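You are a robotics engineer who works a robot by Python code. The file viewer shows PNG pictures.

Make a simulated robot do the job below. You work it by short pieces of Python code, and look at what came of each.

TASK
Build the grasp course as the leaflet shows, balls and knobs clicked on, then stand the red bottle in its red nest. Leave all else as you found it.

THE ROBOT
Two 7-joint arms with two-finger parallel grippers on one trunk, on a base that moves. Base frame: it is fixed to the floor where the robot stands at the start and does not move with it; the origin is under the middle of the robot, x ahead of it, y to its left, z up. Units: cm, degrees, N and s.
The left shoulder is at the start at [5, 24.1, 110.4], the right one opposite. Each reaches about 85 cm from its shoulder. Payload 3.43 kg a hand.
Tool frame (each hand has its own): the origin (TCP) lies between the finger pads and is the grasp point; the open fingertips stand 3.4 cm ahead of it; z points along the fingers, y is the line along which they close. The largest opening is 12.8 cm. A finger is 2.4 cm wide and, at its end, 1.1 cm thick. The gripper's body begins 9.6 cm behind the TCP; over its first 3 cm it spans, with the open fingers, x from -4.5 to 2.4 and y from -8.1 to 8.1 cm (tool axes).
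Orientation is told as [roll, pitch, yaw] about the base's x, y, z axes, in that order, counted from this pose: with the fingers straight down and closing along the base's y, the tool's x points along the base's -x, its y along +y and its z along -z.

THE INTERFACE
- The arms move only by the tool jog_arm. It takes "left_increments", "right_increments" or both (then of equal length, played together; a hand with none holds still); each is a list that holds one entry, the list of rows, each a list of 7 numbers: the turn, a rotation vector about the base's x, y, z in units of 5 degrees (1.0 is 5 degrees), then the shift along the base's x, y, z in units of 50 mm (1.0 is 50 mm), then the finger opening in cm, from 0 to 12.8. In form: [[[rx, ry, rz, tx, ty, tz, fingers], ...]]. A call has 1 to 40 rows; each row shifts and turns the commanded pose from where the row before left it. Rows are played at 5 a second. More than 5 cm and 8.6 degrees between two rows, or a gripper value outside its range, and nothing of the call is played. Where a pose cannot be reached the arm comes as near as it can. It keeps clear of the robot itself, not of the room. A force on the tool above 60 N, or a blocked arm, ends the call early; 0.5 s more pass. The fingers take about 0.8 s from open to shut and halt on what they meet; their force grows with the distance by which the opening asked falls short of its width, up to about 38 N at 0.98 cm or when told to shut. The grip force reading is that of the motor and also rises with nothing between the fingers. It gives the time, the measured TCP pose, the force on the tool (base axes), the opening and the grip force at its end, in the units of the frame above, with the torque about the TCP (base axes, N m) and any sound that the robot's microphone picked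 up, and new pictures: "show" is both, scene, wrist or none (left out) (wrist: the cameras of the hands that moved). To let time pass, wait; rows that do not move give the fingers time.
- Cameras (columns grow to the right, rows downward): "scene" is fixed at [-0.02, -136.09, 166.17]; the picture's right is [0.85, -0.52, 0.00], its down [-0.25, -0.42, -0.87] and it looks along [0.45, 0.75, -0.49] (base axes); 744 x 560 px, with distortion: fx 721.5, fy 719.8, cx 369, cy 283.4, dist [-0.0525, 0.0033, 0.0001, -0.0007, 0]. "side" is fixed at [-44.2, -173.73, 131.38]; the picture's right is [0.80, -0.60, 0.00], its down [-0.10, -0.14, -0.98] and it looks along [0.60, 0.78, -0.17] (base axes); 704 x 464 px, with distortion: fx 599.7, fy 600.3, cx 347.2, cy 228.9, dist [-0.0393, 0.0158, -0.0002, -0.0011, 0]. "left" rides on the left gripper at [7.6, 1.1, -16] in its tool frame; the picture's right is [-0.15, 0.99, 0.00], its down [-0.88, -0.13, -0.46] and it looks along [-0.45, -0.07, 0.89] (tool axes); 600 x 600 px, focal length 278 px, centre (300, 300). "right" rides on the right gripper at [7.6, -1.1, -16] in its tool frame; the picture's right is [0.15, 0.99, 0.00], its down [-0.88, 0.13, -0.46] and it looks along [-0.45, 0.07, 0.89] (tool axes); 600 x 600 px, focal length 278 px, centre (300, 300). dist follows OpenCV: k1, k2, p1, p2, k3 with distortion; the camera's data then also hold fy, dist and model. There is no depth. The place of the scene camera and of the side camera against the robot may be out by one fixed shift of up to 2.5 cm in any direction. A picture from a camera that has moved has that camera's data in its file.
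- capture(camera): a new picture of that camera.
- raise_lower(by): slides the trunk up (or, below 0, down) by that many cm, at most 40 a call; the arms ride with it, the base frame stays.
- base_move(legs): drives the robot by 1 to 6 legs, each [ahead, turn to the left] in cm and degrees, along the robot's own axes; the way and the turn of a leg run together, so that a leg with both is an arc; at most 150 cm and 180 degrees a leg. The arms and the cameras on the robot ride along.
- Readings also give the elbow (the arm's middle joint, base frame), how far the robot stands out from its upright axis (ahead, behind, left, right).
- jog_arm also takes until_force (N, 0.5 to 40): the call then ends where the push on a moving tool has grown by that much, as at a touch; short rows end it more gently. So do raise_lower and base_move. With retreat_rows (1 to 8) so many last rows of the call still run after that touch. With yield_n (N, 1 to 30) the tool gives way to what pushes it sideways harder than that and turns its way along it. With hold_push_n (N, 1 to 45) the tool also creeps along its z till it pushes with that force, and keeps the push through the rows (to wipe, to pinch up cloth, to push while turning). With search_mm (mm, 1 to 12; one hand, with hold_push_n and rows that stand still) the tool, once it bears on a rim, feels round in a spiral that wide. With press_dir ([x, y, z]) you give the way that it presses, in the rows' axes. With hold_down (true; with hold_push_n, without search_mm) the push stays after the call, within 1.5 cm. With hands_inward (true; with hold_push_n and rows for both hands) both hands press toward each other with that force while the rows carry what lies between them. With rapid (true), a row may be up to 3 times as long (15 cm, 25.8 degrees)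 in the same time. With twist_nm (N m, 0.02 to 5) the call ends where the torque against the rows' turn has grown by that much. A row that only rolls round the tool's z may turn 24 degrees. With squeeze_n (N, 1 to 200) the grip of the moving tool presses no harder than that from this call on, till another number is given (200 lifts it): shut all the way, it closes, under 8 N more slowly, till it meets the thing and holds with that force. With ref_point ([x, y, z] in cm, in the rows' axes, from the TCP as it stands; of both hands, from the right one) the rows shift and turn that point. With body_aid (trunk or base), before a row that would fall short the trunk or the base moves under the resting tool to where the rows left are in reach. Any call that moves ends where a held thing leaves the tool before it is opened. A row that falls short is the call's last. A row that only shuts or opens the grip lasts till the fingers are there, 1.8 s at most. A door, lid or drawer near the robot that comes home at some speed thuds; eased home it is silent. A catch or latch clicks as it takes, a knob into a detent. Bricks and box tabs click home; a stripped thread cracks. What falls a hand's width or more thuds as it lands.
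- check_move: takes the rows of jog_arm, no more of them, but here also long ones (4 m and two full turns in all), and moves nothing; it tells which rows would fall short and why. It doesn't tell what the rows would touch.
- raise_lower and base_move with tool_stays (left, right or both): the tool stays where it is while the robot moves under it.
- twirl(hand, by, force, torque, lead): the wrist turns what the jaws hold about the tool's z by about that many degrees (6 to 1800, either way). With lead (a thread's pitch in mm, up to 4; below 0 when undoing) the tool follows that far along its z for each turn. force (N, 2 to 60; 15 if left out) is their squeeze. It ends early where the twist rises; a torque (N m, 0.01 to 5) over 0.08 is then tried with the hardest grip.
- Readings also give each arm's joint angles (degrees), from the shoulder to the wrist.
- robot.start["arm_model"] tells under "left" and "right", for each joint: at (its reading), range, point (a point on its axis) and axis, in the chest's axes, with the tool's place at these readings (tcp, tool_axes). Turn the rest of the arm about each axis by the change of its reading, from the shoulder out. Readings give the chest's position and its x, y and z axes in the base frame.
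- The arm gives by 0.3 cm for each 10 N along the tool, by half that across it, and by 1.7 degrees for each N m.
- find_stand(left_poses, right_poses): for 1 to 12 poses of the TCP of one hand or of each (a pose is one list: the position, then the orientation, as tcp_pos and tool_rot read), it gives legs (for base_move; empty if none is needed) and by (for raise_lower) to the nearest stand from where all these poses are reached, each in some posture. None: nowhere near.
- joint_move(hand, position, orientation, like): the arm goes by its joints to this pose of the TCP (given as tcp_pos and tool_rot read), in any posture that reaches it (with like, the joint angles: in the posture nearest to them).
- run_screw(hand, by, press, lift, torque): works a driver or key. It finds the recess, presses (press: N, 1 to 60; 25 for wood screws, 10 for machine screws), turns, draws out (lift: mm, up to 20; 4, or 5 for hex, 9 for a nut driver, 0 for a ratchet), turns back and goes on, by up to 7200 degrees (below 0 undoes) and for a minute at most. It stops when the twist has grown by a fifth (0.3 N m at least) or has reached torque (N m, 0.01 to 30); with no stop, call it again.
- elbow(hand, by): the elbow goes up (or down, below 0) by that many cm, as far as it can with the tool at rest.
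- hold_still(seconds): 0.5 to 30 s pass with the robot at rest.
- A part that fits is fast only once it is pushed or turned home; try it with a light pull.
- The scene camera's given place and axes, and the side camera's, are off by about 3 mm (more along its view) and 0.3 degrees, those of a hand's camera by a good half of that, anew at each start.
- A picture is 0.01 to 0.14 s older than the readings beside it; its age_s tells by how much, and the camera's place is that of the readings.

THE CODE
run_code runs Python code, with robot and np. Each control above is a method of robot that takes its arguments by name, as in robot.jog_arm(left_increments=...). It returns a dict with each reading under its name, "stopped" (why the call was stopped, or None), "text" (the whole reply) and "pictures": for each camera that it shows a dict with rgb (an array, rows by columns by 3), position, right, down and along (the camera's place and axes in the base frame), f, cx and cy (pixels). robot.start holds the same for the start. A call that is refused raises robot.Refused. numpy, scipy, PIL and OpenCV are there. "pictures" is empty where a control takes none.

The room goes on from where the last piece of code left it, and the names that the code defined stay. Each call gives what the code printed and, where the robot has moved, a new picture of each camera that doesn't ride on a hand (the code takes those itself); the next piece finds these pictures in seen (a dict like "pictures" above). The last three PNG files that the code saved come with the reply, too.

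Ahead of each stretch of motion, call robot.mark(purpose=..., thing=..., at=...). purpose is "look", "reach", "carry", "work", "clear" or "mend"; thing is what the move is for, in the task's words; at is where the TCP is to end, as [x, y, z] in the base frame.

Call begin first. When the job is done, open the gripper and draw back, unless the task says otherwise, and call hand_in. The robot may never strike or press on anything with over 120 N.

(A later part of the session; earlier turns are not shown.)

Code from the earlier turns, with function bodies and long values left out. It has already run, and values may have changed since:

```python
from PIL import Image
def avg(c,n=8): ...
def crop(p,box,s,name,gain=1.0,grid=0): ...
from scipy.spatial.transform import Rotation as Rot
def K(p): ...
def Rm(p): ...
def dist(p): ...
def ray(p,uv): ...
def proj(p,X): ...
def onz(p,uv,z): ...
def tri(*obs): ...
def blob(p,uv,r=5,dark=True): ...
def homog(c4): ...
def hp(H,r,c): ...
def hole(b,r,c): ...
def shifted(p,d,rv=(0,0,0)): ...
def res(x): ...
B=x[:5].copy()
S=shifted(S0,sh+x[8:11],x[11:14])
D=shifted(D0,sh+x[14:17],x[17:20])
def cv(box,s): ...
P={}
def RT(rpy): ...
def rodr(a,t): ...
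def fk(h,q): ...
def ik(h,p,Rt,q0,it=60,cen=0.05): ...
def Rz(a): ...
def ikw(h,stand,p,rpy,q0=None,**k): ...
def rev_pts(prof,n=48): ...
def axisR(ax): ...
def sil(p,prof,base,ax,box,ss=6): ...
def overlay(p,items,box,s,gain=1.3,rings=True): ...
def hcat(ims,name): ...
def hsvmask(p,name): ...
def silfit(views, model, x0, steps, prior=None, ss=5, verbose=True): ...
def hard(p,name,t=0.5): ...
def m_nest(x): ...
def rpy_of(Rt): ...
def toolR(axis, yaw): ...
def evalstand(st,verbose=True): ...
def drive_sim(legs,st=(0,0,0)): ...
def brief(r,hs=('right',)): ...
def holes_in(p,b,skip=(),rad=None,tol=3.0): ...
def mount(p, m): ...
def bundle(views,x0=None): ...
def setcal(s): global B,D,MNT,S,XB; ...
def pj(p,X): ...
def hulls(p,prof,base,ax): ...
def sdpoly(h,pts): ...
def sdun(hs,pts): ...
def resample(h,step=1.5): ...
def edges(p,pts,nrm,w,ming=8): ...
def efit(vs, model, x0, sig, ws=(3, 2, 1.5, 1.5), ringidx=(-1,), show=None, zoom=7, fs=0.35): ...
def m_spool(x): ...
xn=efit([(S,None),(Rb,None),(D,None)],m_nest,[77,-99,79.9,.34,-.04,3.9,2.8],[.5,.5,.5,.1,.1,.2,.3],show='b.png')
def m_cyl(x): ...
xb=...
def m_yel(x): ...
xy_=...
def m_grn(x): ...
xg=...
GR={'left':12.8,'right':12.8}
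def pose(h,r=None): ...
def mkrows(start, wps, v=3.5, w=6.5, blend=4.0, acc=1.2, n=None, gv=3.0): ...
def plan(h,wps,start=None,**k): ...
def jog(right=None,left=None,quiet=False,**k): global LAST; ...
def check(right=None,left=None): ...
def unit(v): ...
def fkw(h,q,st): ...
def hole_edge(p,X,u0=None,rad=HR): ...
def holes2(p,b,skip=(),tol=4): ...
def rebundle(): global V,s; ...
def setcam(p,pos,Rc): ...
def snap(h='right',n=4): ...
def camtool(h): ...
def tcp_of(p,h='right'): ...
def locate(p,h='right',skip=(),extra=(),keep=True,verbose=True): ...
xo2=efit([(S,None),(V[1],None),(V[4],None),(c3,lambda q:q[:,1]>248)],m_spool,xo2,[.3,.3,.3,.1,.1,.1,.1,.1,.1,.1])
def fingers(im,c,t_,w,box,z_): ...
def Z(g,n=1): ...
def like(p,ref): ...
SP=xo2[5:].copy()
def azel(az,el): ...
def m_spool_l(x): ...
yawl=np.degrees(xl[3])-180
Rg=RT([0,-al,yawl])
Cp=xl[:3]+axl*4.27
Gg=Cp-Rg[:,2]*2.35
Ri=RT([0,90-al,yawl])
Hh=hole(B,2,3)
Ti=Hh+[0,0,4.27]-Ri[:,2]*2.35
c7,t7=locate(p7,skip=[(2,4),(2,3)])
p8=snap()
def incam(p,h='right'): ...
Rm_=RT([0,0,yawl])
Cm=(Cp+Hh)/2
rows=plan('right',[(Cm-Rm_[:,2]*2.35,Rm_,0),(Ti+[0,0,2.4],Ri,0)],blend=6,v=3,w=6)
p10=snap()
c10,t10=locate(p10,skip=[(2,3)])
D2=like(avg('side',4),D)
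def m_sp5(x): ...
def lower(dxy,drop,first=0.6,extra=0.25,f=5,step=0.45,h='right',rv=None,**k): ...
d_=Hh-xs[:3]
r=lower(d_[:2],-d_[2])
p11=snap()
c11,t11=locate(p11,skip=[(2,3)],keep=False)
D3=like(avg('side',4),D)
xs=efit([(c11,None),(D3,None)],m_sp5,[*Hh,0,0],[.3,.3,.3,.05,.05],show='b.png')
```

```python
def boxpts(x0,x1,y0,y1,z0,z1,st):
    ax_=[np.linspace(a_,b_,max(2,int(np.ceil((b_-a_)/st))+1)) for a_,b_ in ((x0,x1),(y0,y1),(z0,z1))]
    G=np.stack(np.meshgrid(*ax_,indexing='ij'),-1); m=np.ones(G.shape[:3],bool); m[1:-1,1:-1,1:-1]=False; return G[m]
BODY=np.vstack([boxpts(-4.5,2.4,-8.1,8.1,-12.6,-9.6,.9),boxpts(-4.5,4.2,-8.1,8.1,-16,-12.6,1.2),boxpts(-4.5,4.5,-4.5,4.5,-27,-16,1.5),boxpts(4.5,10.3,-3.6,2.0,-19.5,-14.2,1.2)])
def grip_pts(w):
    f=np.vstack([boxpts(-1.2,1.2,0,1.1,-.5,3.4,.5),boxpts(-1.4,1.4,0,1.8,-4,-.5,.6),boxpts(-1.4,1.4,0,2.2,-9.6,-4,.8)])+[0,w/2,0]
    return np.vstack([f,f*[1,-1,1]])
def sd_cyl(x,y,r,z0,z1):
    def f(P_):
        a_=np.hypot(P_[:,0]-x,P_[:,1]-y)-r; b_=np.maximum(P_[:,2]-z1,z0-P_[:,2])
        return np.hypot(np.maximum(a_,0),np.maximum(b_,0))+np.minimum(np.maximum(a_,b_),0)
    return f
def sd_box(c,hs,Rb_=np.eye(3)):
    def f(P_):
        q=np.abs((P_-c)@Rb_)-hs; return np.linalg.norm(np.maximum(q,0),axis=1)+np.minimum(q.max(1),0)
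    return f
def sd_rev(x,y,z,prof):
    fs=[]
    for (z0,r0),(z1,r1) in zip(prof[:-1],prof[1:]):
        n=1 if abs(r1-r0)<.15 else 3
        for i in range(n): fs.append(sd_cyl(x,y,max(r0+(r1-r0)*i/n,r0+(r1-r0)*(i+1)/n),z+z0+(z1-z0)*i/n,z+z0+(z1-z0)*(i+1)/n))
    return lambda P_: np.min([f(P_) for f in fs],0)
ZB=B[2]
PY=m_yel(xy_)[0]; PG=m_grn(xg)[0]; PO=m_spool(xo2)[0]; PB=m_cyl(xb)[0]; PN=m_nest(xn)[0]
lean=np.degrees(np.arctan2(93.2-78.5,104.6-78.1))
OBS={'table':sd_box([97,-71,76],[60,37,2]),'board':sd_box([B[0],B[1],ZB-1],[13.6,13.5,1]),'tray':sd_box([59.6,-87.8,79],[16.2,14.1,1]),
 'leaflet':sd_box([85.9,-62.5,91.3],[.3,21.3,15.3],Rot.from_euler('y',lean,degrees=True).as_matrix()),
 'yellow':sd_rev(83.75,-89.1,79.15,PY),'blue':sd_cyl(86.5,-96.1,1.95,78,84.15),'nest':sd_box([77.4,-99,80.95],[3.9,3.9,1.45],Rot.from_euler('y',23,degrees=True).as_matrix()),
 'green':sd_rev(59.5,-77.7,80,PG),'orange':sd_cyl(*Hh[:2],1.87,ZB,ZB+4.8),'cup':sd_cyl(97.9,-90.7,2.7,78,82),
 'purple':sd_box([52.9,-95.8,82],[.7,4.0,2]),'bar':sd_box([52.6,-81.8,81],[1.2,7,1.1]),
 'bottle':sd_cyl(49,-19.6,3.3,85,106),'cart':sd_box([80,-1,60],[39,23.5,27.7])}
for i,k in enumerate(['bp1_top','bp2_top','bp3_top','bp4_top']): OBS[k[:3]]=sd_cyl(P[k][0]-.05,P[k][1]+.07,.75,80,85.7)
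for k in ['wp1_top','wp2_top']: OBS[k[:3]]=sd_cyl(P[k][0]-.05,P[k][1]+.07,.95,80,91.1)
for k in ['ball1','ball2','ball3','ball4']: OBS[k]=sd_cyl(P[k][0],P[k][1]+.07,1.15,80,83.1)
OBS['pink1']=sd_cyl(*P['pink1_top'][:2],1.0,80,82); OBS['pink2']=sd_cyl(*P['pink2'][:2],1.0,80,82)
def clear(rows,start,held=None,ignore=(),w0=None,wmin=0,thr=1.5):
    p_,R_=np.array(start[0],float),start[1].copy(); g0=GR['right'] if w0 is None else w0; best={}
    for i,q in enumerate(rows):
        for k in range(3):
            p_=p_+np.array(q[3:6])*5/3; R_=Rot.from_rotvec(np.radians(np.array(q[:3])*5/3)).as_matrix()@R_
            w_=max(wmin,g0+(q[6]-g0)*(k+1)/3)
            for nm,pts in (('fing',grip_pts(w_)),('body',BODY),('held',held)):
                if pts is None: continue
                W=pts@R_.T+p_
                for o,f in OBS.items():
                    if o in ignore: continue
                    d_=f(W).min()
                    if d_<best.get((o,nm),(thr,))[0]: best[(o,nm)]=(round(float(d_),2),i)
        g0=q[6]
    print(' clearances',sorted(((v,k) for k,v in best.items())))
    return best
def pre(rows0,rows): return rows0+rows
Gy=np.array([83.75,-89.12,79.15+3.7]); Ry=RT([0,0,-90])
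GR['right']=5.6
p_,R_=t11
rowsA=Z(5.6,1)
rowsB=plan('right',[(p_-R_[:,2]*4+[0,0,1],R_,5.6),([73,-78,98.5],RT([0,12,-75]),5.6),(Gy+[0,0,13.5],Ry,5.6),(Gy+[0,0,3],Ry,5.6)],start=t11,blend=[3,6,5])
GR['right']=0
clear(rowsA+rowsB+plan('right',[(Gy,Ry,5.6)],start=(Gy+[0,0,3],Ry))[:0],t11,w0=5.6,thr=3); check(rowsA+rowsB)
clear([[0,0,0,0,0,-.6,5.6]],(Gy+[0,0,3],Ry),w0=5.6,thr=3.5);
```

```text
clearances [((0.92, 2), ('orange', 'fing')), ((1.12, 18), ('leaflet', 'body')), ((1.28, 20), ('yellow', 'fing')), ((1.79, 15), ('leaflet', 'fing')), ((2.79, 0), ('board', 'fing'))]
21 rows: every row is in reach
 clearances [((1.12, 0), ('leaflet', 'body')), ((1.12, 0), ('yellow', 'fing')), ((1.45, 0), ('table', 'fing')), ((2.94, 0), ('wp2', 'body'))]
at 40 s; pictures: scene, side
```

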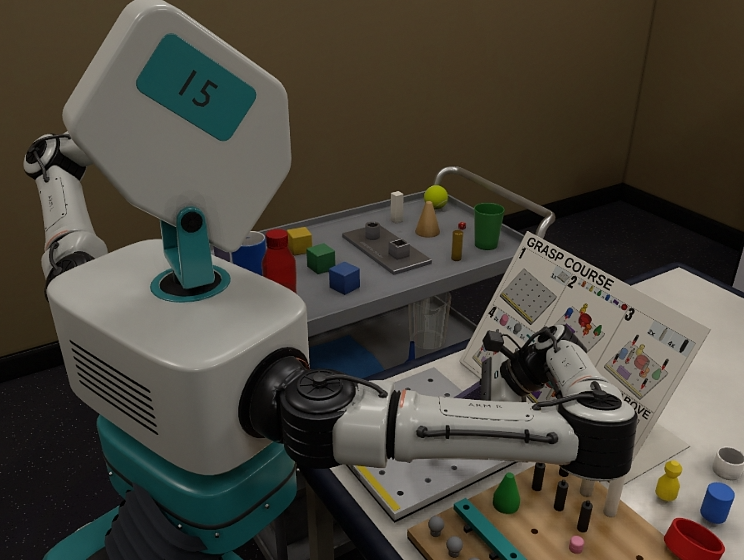

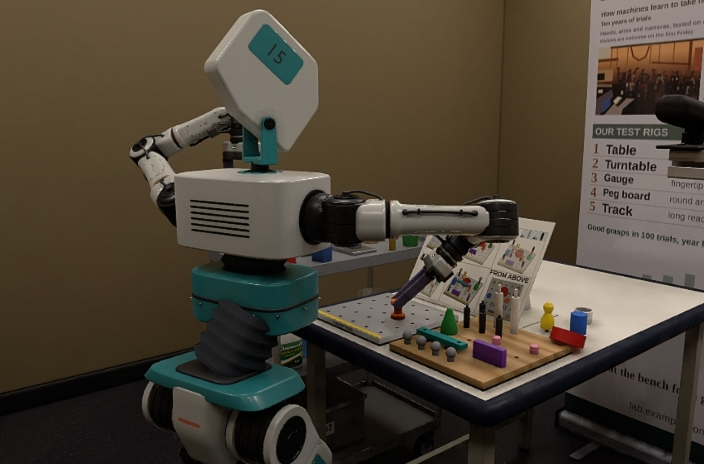

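```python
Ry=RT([0,10,-90]); Cy=np.array([83.75,-89.12,79.15+1.3]); Gy=Cy-Ry[:,2]*2.4
GR['right']=5.6
rowsB=plan('right',[(p_-R_[:,2]*4+[0,0,1],R_,5.6),([70,-80,99],RT([0,20,-72]),5.6),(Gy+[-.5,-1,14],Ry,5.6),(Gy+[0,0,2.5],Ry,5.6)],start=t11,blend=[3,6,5])
clear(rowsB+[[0,0,0,0,0,-.5,5.6]],t11,w0=5.6,thr=3.5); check(rowsB)
robot.mark(purpose='clear',thing='orange spool',at=[float(v) for v in p_-R_[:,2]*4])
r=jog(Z(5.6,1),quiet=True)
robot.mark(purpose='reach',thing='yellow pawn',at=[float(v) for v in Gy])
r=jog(rowsB)
p12=snap(); c12,t12=locate(p12)
def fixed(prof): return lambda x:(prof,x[:3],[x[3],x[4],1])
xy2=efit([(c12,None)],fixed(PY),[83.75,-89.12,79.15,0,0],[.3,.3,.06,.002,.002],show='b.png')
Image.fromarray(p12['rgb']).resize((1000,1000),Image.BICUBIC).save('a.png'); print(Gy+[0,0,2.5])
```

```text
clearances [((0.92, 1), ('orange', 'fing')), ((1.12, 19), ('yellow', 'fing')), ((1.26, 19), ('table', 'fing')), ((2.91, 19), ('blue', 'fing')), ((2.95, 0), ('board', 'fing')), ((3.19, 19), ('leaflet', 'body')), ((3.21, 11), ('wp2', 'fing')), ((3.22, 19), ('wp2', 'body')), ((3.35, 13), ('leaflet', 'fing'))]
19 rows: every row is in reach
t=44.7 stopped=None
 right: p=[83.78, -89.25, 85.4] rot=[0.0, 10.2, -89.7] F=[0.7, 0.0, -0.3] T=[0.04, 0.0, -0.02] w=5.62 g=0.0 q=[95.5, 57.6, -106.5, 44.2, -69.2, 82.9, -85.3]
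  right joints allow a turn about the tool's z of: [260.0, -80.0]
 locate n 0 0 corr [0. 0. 0. 0. 0. 0.] rms px None tcp [ 83.78 -89.36  85.33] [  0.02  10.15 -89.75]
 fit [83.727, -89.04, 79.089, -0.001, 0.001] sd [0.009, 0.014, 0.042, 0.002, 0.002] n 212 med 0.19
[ 83.75 -89.54  85.31]
at 45 s; pictures: scene, side, b.png, a.png
```

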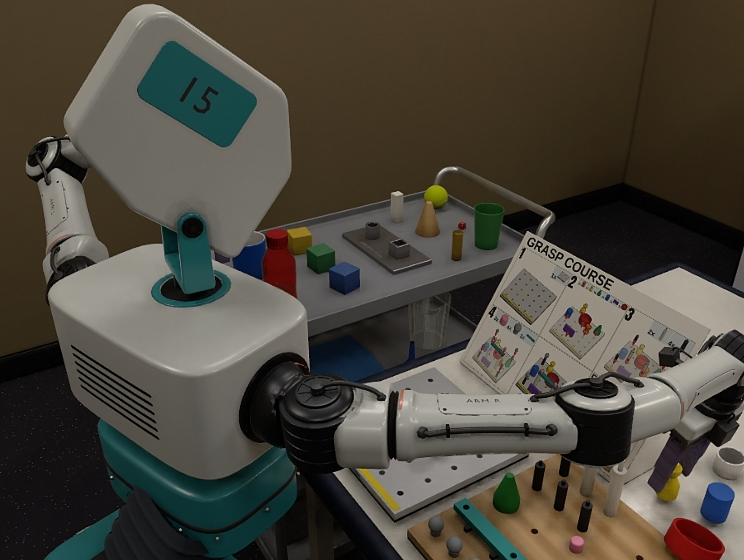

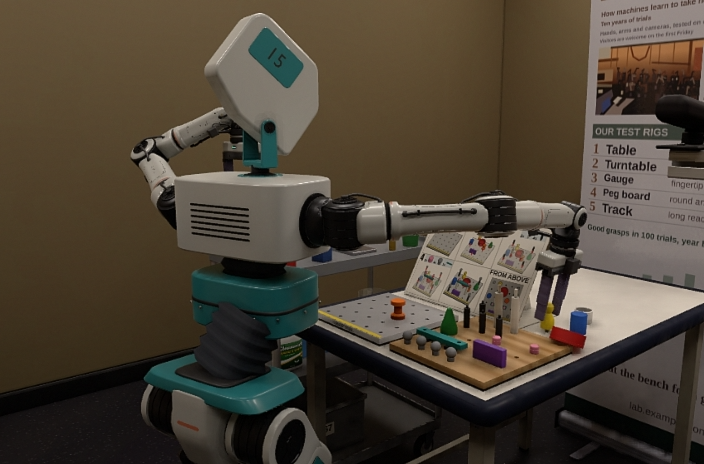

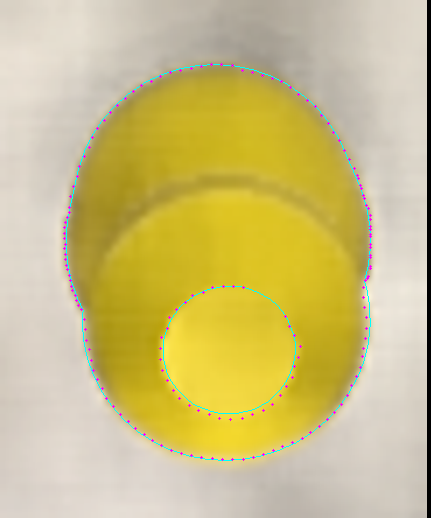

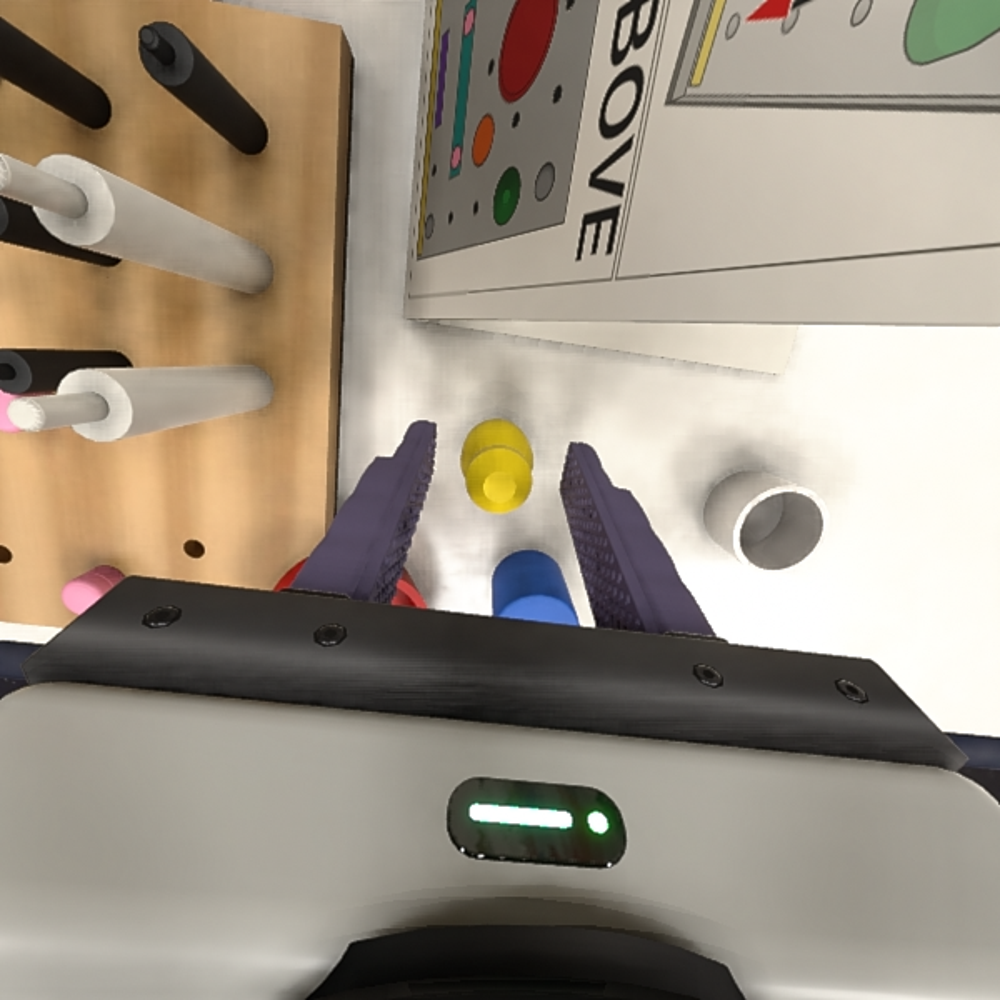

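```python
def intool(t_,X): return t_[1].T@(np.array(X)-t_[0])
print('spool flange in tool',intool(t11,xs[:3]+unit([xs[3],xs[4],1])*4.27))
YOFF=intool(t11,xs[:3]+unit([xs[3],xs[4],1])*4.27)[1]
Cy=xy2[:3]+[0,0,1.3]; Gy=Cy-Ry[:,2]*2.4-Ry[:,1]*YOFF
rows=plan('right',[(Gy,Ry,4.6)],start=t12,v=1.2,acc=.7)
r=jog(rows+Z(4.0,1)+Z(0,2))
p13=snap(); c13=incam(p13); base_t=intool((Gy,Ry),xy2[:3]); ax_t=Ry.T@[0,0,1]
crop(p13,(220,210,380,370),5,'a.png',1.2)
```

```text
spool flange in tool [-0.14  0.03  2.33]
t=46.8 stopped=None
 right: p=[83.8, -89.44, 82.7] rot=[-0.2, 9.7, -90.2] F=[0.6, 0.5, -0.1] T=[0.0, 0.0, 0.0] w=3.25 g=38.0 q=[92.2, 57.2, -106.3, 43.6, -68.7, 80.3, -85.6]
  right joints allow a turn about the tool's z of: [260.0, -80.0]
at 47 s; pictures: scene, side, a.png
```

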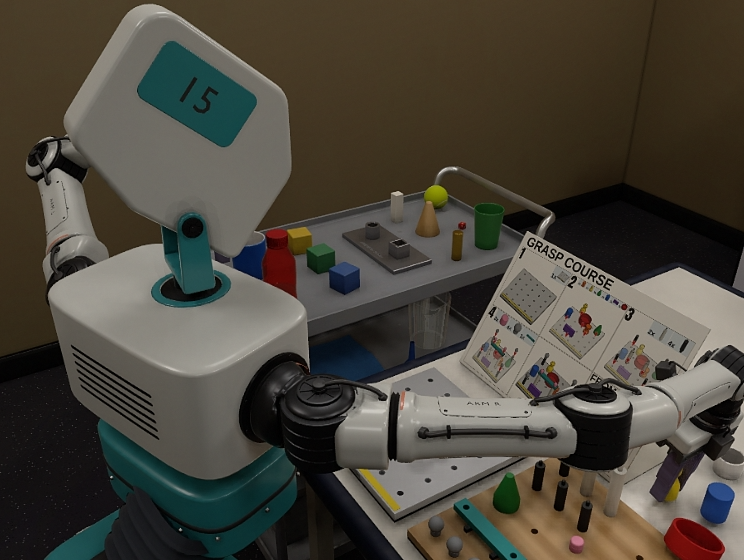

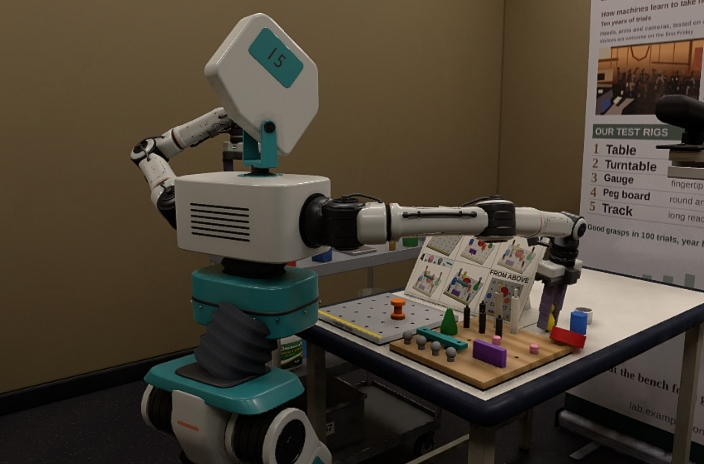

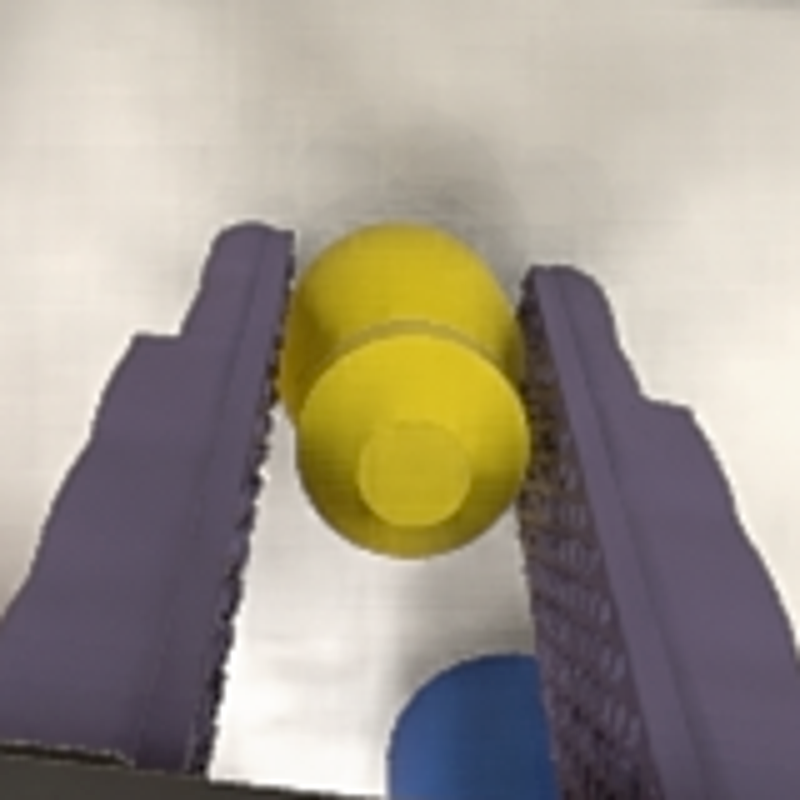

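```python
def heldpts(prof,base_t,ax_t,peg=1.15,pr=.42):
    pr_=[(-peg,pr),(-peg/2,pr)] if peg>0 else []
    for (z0,r0),(z1,r1) in zip(prof[:-1],prof[1:]):
        for t in np.linspace(0,1,max(2,int((z1-z0)/.7)+1)): pr_.append((z0+(z1-z0)*t,r0+(r1-r0)*t))
    return np.vstack(rev_pts(pr_,16))@axisR(ax_t).T+base_t
Hh=hole(B,4,1); Ty=Hh-Ry@base_t
st=pose('right')
rows=plan('right',[(st[0]+[-1,0,14.5],Ry,0),([71,-77,99.5],Ry,0),(Ty+[0,-1,9],Ry,0),(Ty+[0,0,2.2],Ry,0)],blend=[6,8,5])
OBS.pop('yellow')
clear(rows,st,heldpts(PY,base_t,ax_t),wmin=3.3,thr=3.2); check(rows)
```

```text
clearances [((0.07, 0), ('table', 'held')), ((1.05, 21), ('board', 'held')), ((1.33, 0), ('table', 'fing')), ((2.31, 21), ('board', 'fing')), ((3.03, 0), ('blue', 'fing')), ((3.1, 0), ('leaflet', 'body')), ((3.13, 5), ('leaflet', 'fing'))]
22 rows: every row is in reach
at 47 s; pictures: scene, side
```

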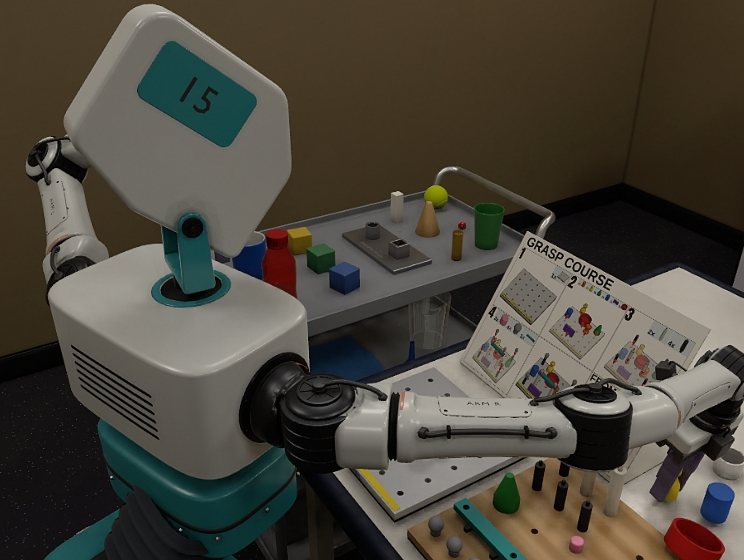

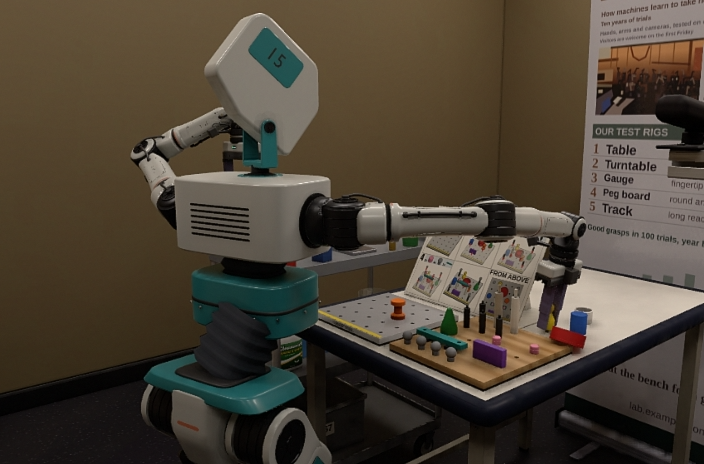

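```python
robot.mark(purpose='carry',thing='yellow pawn',at=[float(v) for v in Ty])
r=jog(rows)
USED=[(2,3)]
def measure(prof,base_t,ax_t,skip,side=False,keep=None,show='b.png',sig=(.3,.3,.1,.02,.02),ringidx=(-1,),extra=()):
    p=snap(); c,t_=locate(p,skip=USED+list(skip),extra=extra)
    b_=t_[0]+t_[1]@base_t; a_=t_[1]@ax_t
    vs=[(c,keep)]
    if side: vs.append((like(avg('side',4),D),None))
    x=efit(vs,fixed(prof),[*b_,a_[0]/a_[2],a_[1]/a_[2]],sig,show=show,ringidx=ringidx)
    print(' expected',b_,' in tool',intool(t_,x[:3]))
    return p,c,t_,x
if r['stopped'] is None:
    p14,c14,t14,xs=measure(PY,base_t,ax_t,[(4,1)]); print(Hh)
    Image.fromarray(p14['rgb']).resize((1000,1000),Image.BICUBIC).save('a.png')
```

```text
t=51.6 stopped=None
 right: p=[67.87, -51.2, 85.95] rot=[-0.1, 10.4, -90.2] F=[-0.3, -0.4, -0.4] T=[0.0, -0.03, -0.02] w=3.25 g=37.5 q=[101.0, 34.5, -108.1, 91.3, -78.1, 68.2, -15.7]
  right joints allow a turn about the tool's z of: [200.0, -150.0]
 locate n 11 0 corr [-0.05 -0.07 -0.03 -0.03  0.06 -0.03] rms px 0.04 tcp [ 67.77 -51.29  85.93] [ -0.15  10.3  -90.25]
 fit [67.782, -50.879, 82.212, 0.009, -0.013] sd [0.012, 0.012, 0.047, 0.002, 0.003] n 242 med 0.14
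 expected [ 67.79 -50.85  82.27]  in tool [-0.26  0.02  3.73]
[ 68.01 -50.75  79.91]
at 52 s; pictures: scene, side, b.png, a.png
```

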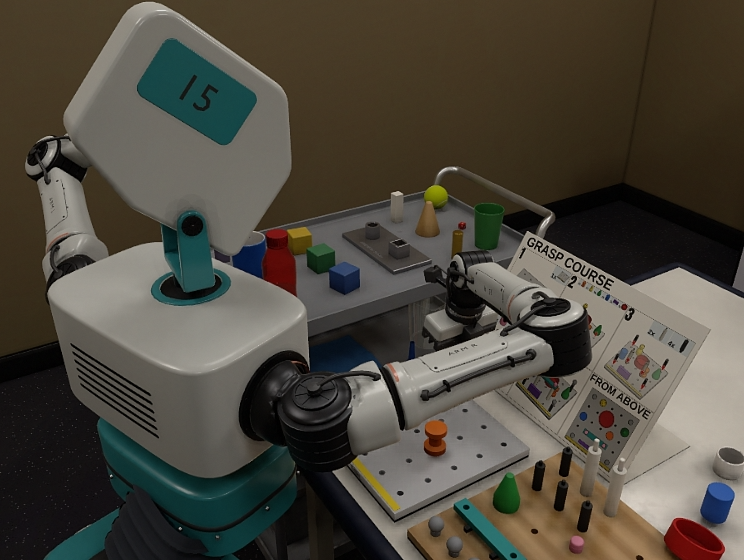

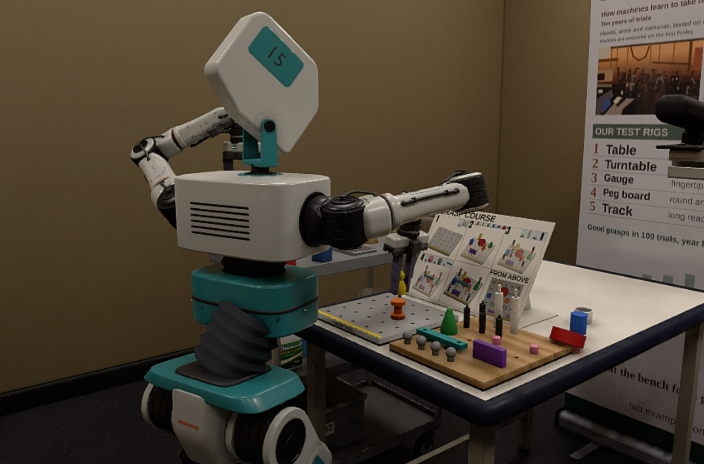

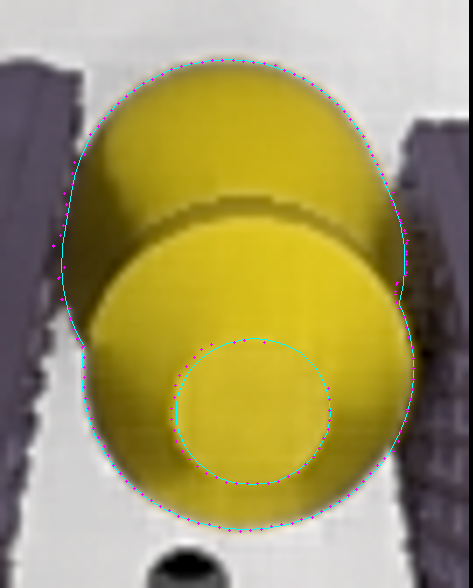

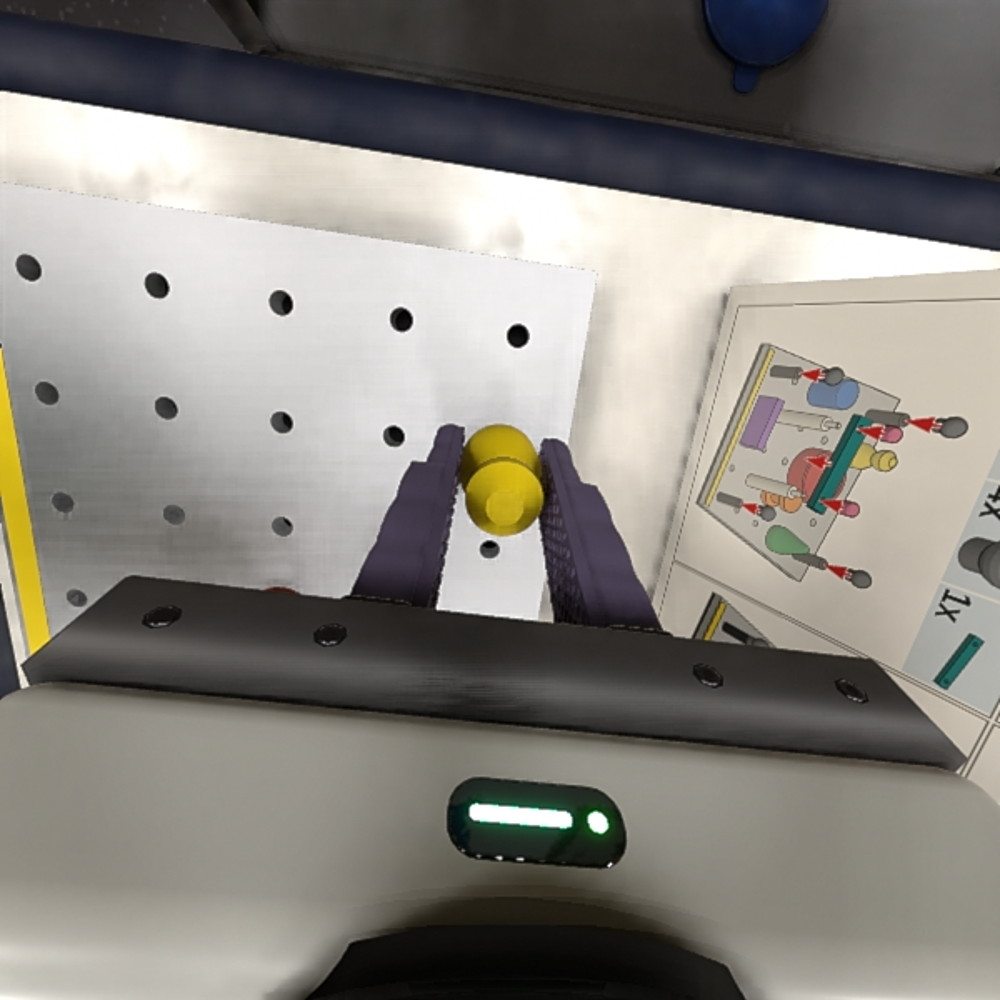

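```python
def pegtip(x,L=1.1): return x[:3]-unit([x[3],x[4],1])*L
d_=Hh-pegtip(xs)
base_t=intool(t14,xs[:3]); ax_t=t14[1].T@unit([xs[3],xs[4],1])
r=lower(d_[:2],xs[2]-Hh[2])
p15,c15,t15,xs=measure(PY,base_t,ax_t,[(4,1)],show=None); print(Hh)
```

```text
t=53.9 stopped=stopped in row 7 (right hand): the force on the tool changed by as much as was asked; the commanded pose now lies on the row's line, as far along as the tool got
 right: p=[67.98, -51.14, 83.57] rot=[-0.1, 10.2, -90.2] F=[-0.5, 0.2, 0.8] T=[-0.03, -0.03, -0.01] w=3.25 g=37.5 q=[98.5, 33.8, -108.8, 90.1, -79.8, 66.2, -16.0]
  right joints allow a turn about the tool's z of: [190.0, -150.0]
  stopped in row 7 (right hand): the force on the tool changed by as much as was asked; the commanded pose now lies on the row's line, as far along as the tool got
 dropped 2.38 of 2.31
 locate n 11 0 corr [ 0.03 -0.03 -0.02  0.03  0.04  0.01] rms px 0.06 tcp [ 68.01 -51.19  83.61] [ -0.13  10.19 -90.22]
 fit [68.023, -50.79, 79.871, 0.009, -0.012] sd [0.01, 0.012, 0.048, 0.002, 0.003] n 242 med 0.12
 expected [ 68.02 -50.79  79.89]  in tool [-0.27  0.02  3.75]
[ 68.01 -50.75  79.91]
at 54 s; pictures: scene, side
```

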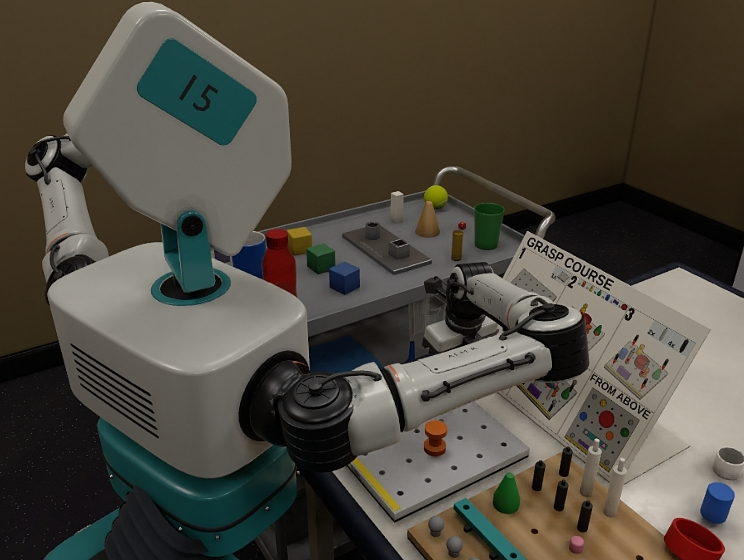

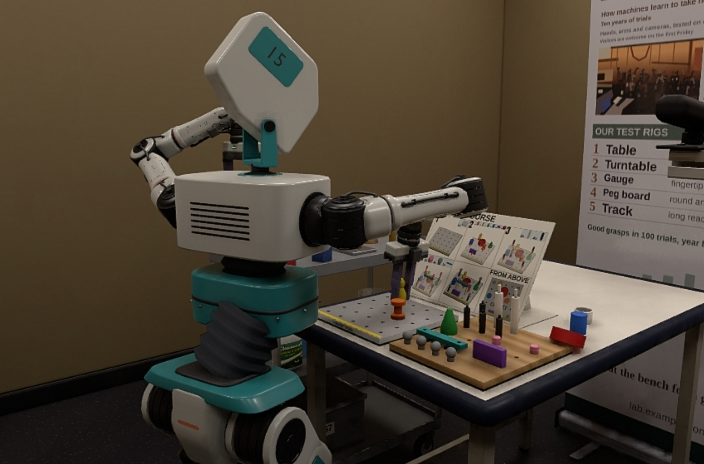

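```python
USED.append((4,1)); OBS['yellow']=sd_rev(*Hh,PY)
def go(wps,start,held=None,wmin=0,tail=0,thr=2.0,ignore=(),run=True,minc=0.35,**k):
    rows=plan('right',wps,start=start,**k)
    chk=rows+([[0,0,0,0,0,-tail/5,rows[-1][6]]] if tail else [])
    best=clear(chk,start,held,ignore=ignore,wmin=wmin,thr=thr)
    t=robot.check_move(right_increments=[rows])['text']; print(' ',len(rows),t)
    bad=[k_ for k_,v in best.items() if v[0]<minc and k_[0] not in ('table','tray','board')]
    if not run: return rows
    if bad or 'every row is in reach' not in t: raise RuntimeError(f'not run: {bad} {t}')
    r=jog(rows)
    if r['stopped']: raise RuntimeError(r['stopped'])
    return r
def release(w,thing,at):
    robot.mark(purpose='clear',thing=thing,at=[float(v) for v in at]); return jog(Z(w,1),quiet=True)
def mark(p_,thing,at): robot.mark(purpose=p_,thing=thing,at=[float(v) for v in at])
Rg=RT([0,0,-70]); Gg=np.array([59.5,-77.7,80.0+0.25+3.4])
GR['right']=5.2
wps=[(t15[0]+[0,-0.5,8],t15[1],5.4),(Gg+[1,3,9],Rg,5.8),(Gg+[0,0,2.5],Rg,5.8)]
go(wps,t15,tail=2.5,blend=[3,4],run=False)
release(5.2,'yellow pawn',t15[0]+[0,0,8]); mark('reach','green cone',Gg)
go(wps,t15,tail=2.5,blend=[3,4])
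p16=snap(); c16,t16=locate(p16,skip=USED)
xg2=efit([(c16,None)],fixed(PG),[59.5,-77.7,79.97,0,0],[.3,.3,.06,.005,.005],show='b.png')
Image.fromarray(p16['rgb']).resize((1000,1000),Image.BICUBIC).save('a.png')
```

```text
clearances [((0.25, 15), ('tray', 'fing')), ((0.32, 0), ('board', 'fing')), ((0.73, 12), ('green', 'fing')), ((0.89, 15), ('bp1', 'fing')), ((0.91, 0), ('yellow', 'fing')), ((1.53, 15), ('bar', 'fing'))]
  15 every row is in reach
 clearances [((0.25, 15), ('tray', 'fing')), ((0.32, 0), ('board', 'fing')), ((0.73, 12), ('green', 'fing')), ((0.89, 15), ('bp1', 'fing')), ((0.91, 0), ('yellow', 'fing')), ((1.53, 15), ('bar', 'fing'))]
  15 every row is in reach
t=57.9 stopped=None
 right: p=[59.45, -77.73, 86.28] rot=[0.1, -0.2, -69.9] F=[-0.5, 0.9, -0.8] T=[0.0, 0.01, 0.0] w=5.72 g=0.1 q=[107.6, 81.5, -110.5, 125.9, -90.0, 86.0, -45.7]
  right joints allow a turn about the tool's z of: [210.0, -120.0]
 locate n 6 0 corr [-0.03  0.03  0.02  0.02  0.01  0.01] rms px 0.03 tcp [ 59.45 -77.71  86.33] [  0.1   -0.18 -69.87]
 fit [59.456, -77.696, 80.026, 0.001, -0.001] sd [0.01, 0.015, 0.039, 0.003, 0.003] n 172 med 0.09
at 58 s; pictures: scene, side, b.png, a.png
```

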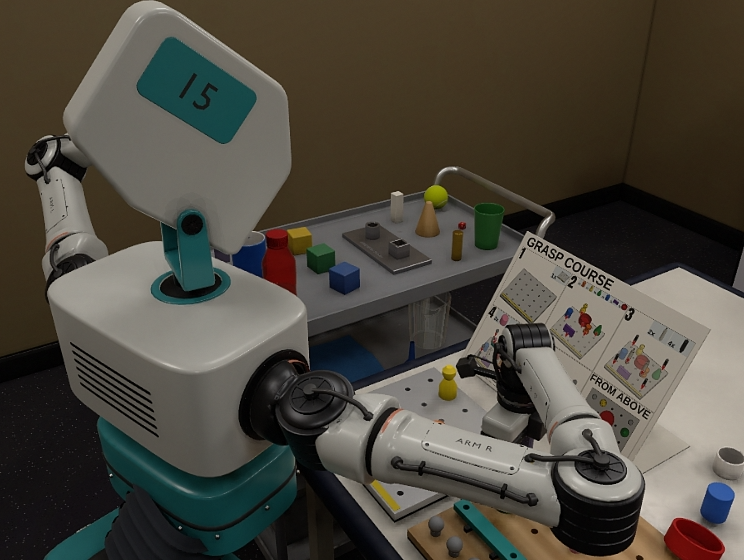

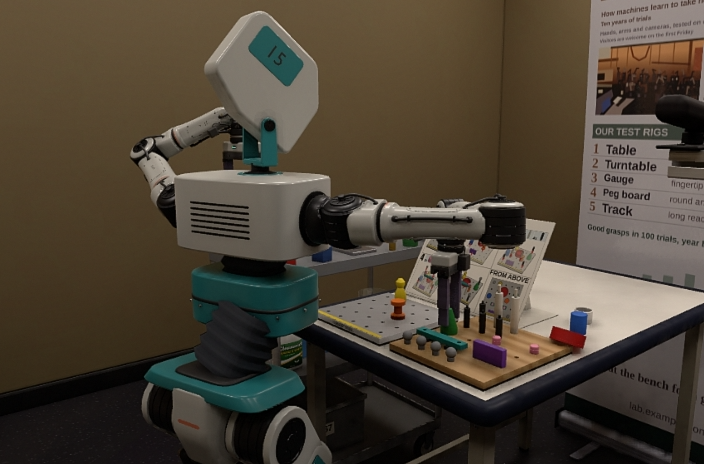

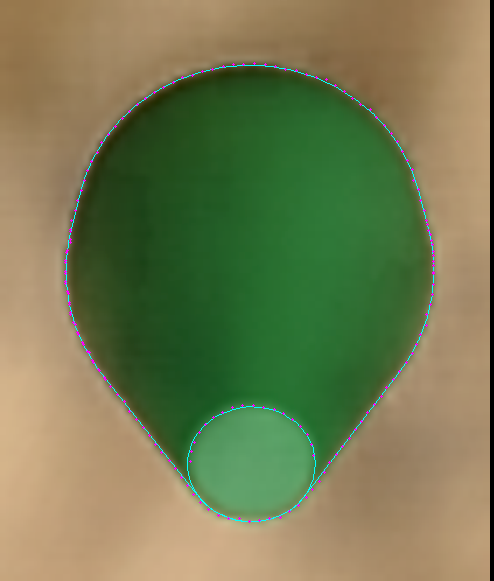

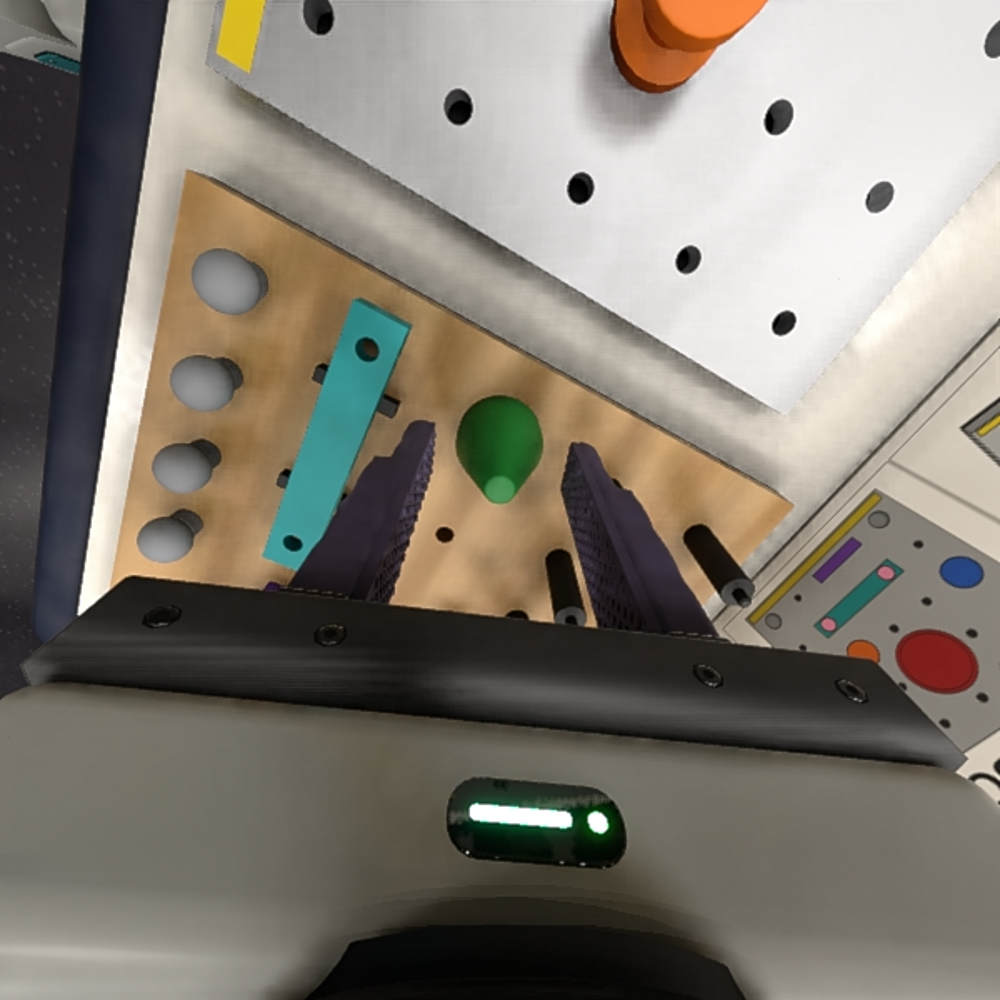

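```python
def grab(G,Rg,t_,w,dia):
    r=jog(plan('right',[(G,Rg,w)],start=t_,v=1.2,acc=.7)+Z(max(dia+.6,w-.4),1)+Z(0,2))
    if r['stopped'] or abs(r['right_gripper_width']-dia+.1)>.3: raise RuntimeError('odd grip')
    if np.linalg.norm(r['right_contact_force'])>9: raise RuntimeError('force')
    return r
Gg=np.array([xg2[0],xg2[1],79.97+0.25+3.4])-Rg[:,1]*0.025
grab(Gg,Rg,t16,5.2,4.13)
base_t=intool((Gg,Rg),[xg2[0],xg2[1],79.97]); ax_t=Rg.T@[0,0,1]
OBS.pop('green'); Hh=hole(B,3,4); T=Hh-Rg@base_t; mark('carry','green cone',T)
go([(Gg+[0,0,4.2],Rg,0),(T+[0,0,4.2],Rg,0),(T+[0,0,2.2],Rg,0)],(Gg,Rg),heldpts(PG,base_t,ax_t),wmin=4.1,blend=[2.2,1.8],v=2.5,acc=.9)
p17,c17,t17,xs=measure(PG,base_t,ax_t,[(3,4)]); print(Hh)
```

```text
t=60.6 stopped=None
 right: p=[59.48, -77.79, 83.39] rot=[0.0, -0.2, -69.9] F=[-0.1, 0.2, 0.7] T=[0.04, 0.01, 0.03] w=4.05 g=38.0 q=[103.6, 80.9, -112.3, 125.4, -93.6, 81.7, -45.3]
  right joints allow a turn about the tool's z of: [210.0, -120.0]
 clearances [((-1.99, 9), ('table', 'held')), ((-0.95, 0), ('tray', 'held')), ((-0.94, 7), ('board', 'held')), ((0.36, 0), ('tray', 'fing')), ((1.74, 0), ('bp1', 'fing'))]
  10 every row is in reach
t=63.1 stopped=None
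 right: p=[62.83, -66.9, 85.57] rot=[0.2, -0.1, -69.9] F=[-0.1, -0.5, -0.1] T=[0.0, 0.0, 0.01] w=4.05 g=38.2 q=[106.0, 57.6, -111.6, 114.7, -85.7, 79.2, -34.5]
  right joints allow a turn about the tool's z of: [210.0, -130.0]
 locate n 9 0 corr [ 0.01 -0.06  0.12 -0.03  0.07  0.01] rms px 0.06 tcp [ 62.81 -66.95  85.67] [  0.13  -0.11 -69.92]
 fit [62.831, -66.916, 82.261, 0.001, -0.004] sd [0.011, 0.015, 0.046, 0.003, 0.003] n 188 med 0.19
 expected [ 62.85 -66.95  82.02]  in tool [0.04 0.02 3.41]
[ 62.77 -67.    79.91]
at 63 s; pictures: scene, side, b.png
```

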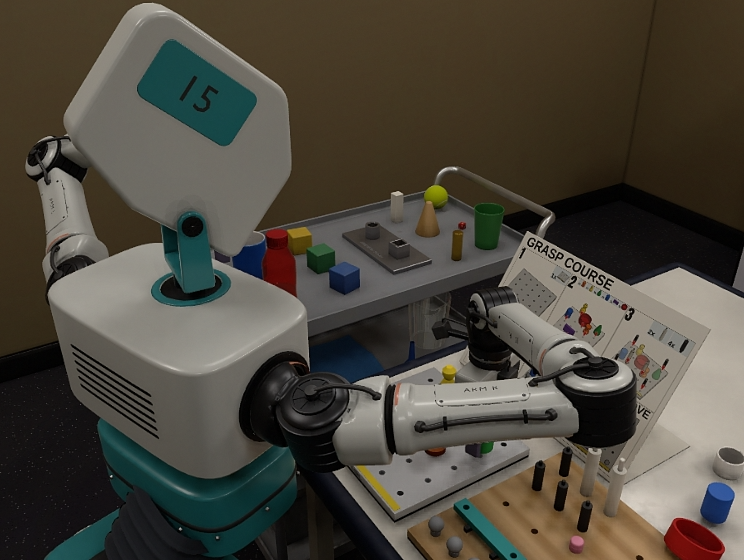

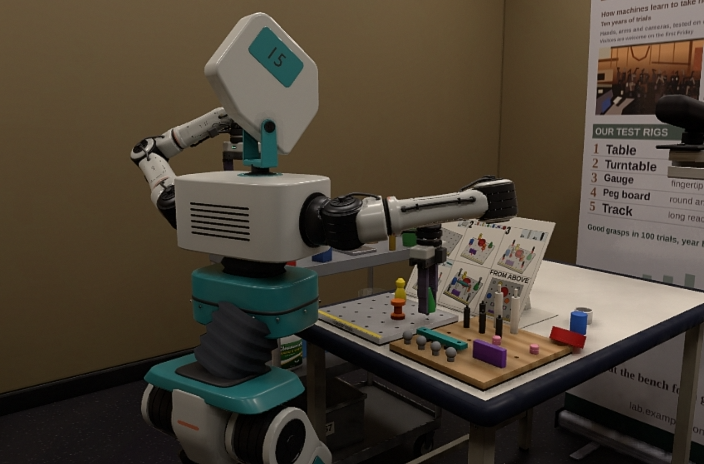

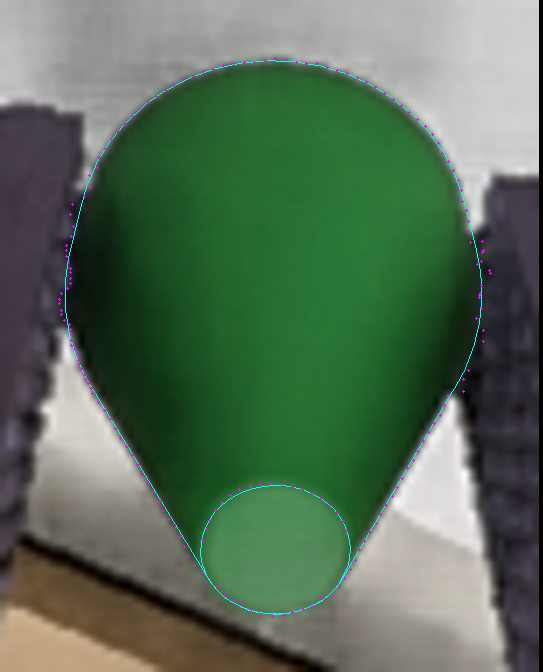

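```python
def axisR(ax):
    ax=np.array(ax,float); ax=ax/np.linalg.norm(ax); v=np.cross([0,0,1],ax); s_=np.linalg.norm(v)
    if s_<1e-9: return np.eye(3) if ax[2]>0 else np.diag([1.,-1,-1])
    return Rot.from_rotvec(v/s_*np.arctan2(s_,ax[2])).as_matrix()
def seat(prof,Hh,key,t_,xs,**k):
    global base_t,ax_t
    d_=Hh-pegtip(xs); base_t=intool(t_,xs[:3]); ax_t=t_[1].T@unit([xs[3],xs[4],1])
    r=lower(d_[:2],xs[2]-Hh[2])
    o=measure(prof,base_t,ax_t,key,show=None,**k); print(' off hole',o[3][:3]-Hh); return o
p18,c18,t18,xs=seat(PG,Hh,[(3,4)],t17,xs)
```

```text
t=65.2 stopped=stopped in row 7 (right hand): the force on the tool changed by as much as was asked; the commanded pose now lies on the row's line, as far along as the tool got
 right: p=[62.67, -66.86, 83.37] rot=[0.1, -0.1, -69.9] F=[-0.1, -0.3, 0.2] T=[0.0, 0.0, 0.01] w=4.05 g=38.0 q=[104.1, 57.2, -113.9, 114.4, -88.1, 76.0, -34.2]
  right joints allow a turn about the tool's z of: [200.0, -130.0]
  stopped in row 7 (right hand): the force on the tool changed by as much as was asked; the commanded pose now lies on the row's line, as far along as the tool got
 dropped 2.2 of 2.36
 locate n 7 0 corr [ 0.02 -0.1   0.03 -0.08  0.08 -0.01] rms px 0.06 tcp [ 62.75 -67.05  83.4 ] [  0.08  -0.2  -69.92]
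 fit [62.753, -66.998, 80.08, -0.0, 0.002] sd [0.01, 0.015, 0.042, 0.003, 0.003] n 194 med 0.12
 expected [ 62.77 -67.02  79.99]  in tool [0.06 0.01 3.32]
 off hole [-0.02  0.    0.17]
at 65 s; pictures: scene, side
```

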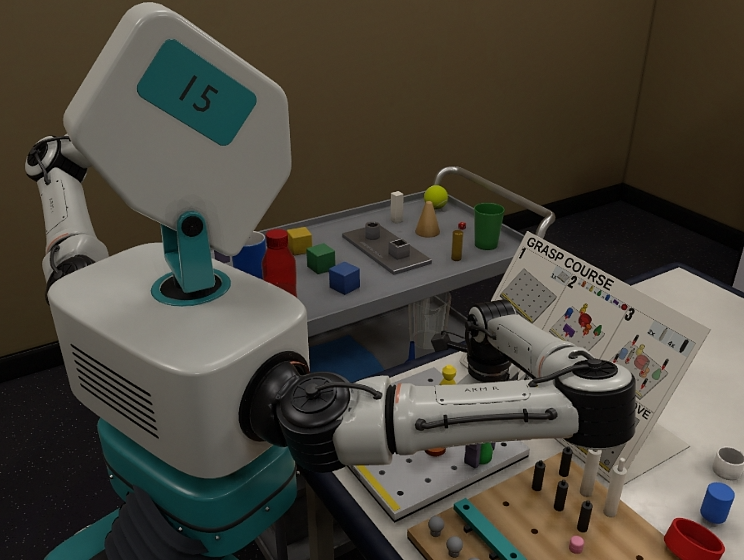

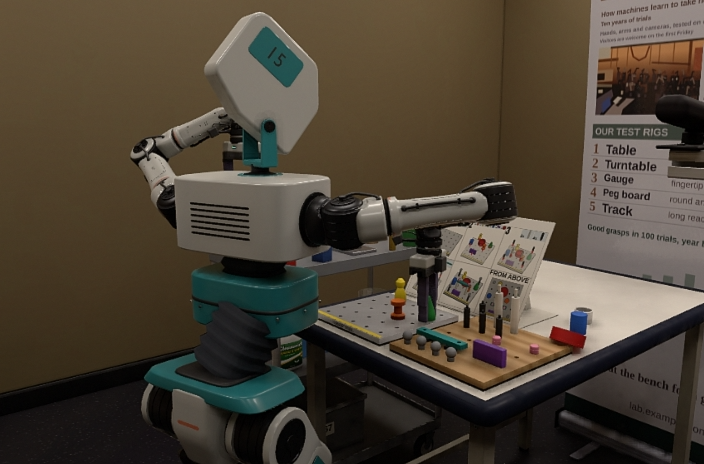

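```python
USED.append((3,4)); OBS['green']=sd_rev(*Hh,PG)
Rg=RT([0,-14,-28]); Cb=np.array([86.48,-96.1,79.12+2.7]); Gg=Cb-Rg[:,2]*1.4
GR['right']=5.4
wps=[(t18[0]+[0,0,9.5],t18[1],5.6),([72,-84,100],RT([0,-8,-45]),6.0),(Gg+[-1.5,0.5,11],Rg,6.0),(Gg+[0,0,3],Rg,6.0)]
go(wps,t18,tail=3,blend=[4,7,4],run=False,thr=3)
```

```text
clearances [((0.29, 0), ('board', 'fing')), ((0.6, 0), ('green', 'fing')), ((1.0, 17), ('blue', 'fing')), ((1.59, 19), ('table', 'fing')), ((2.1, 19), ('nest', 'fing')), ((2.77, 19), ('leaflet', 'body'))]
  19 every row is in reach
at 65 s; pictures: scene, side
```

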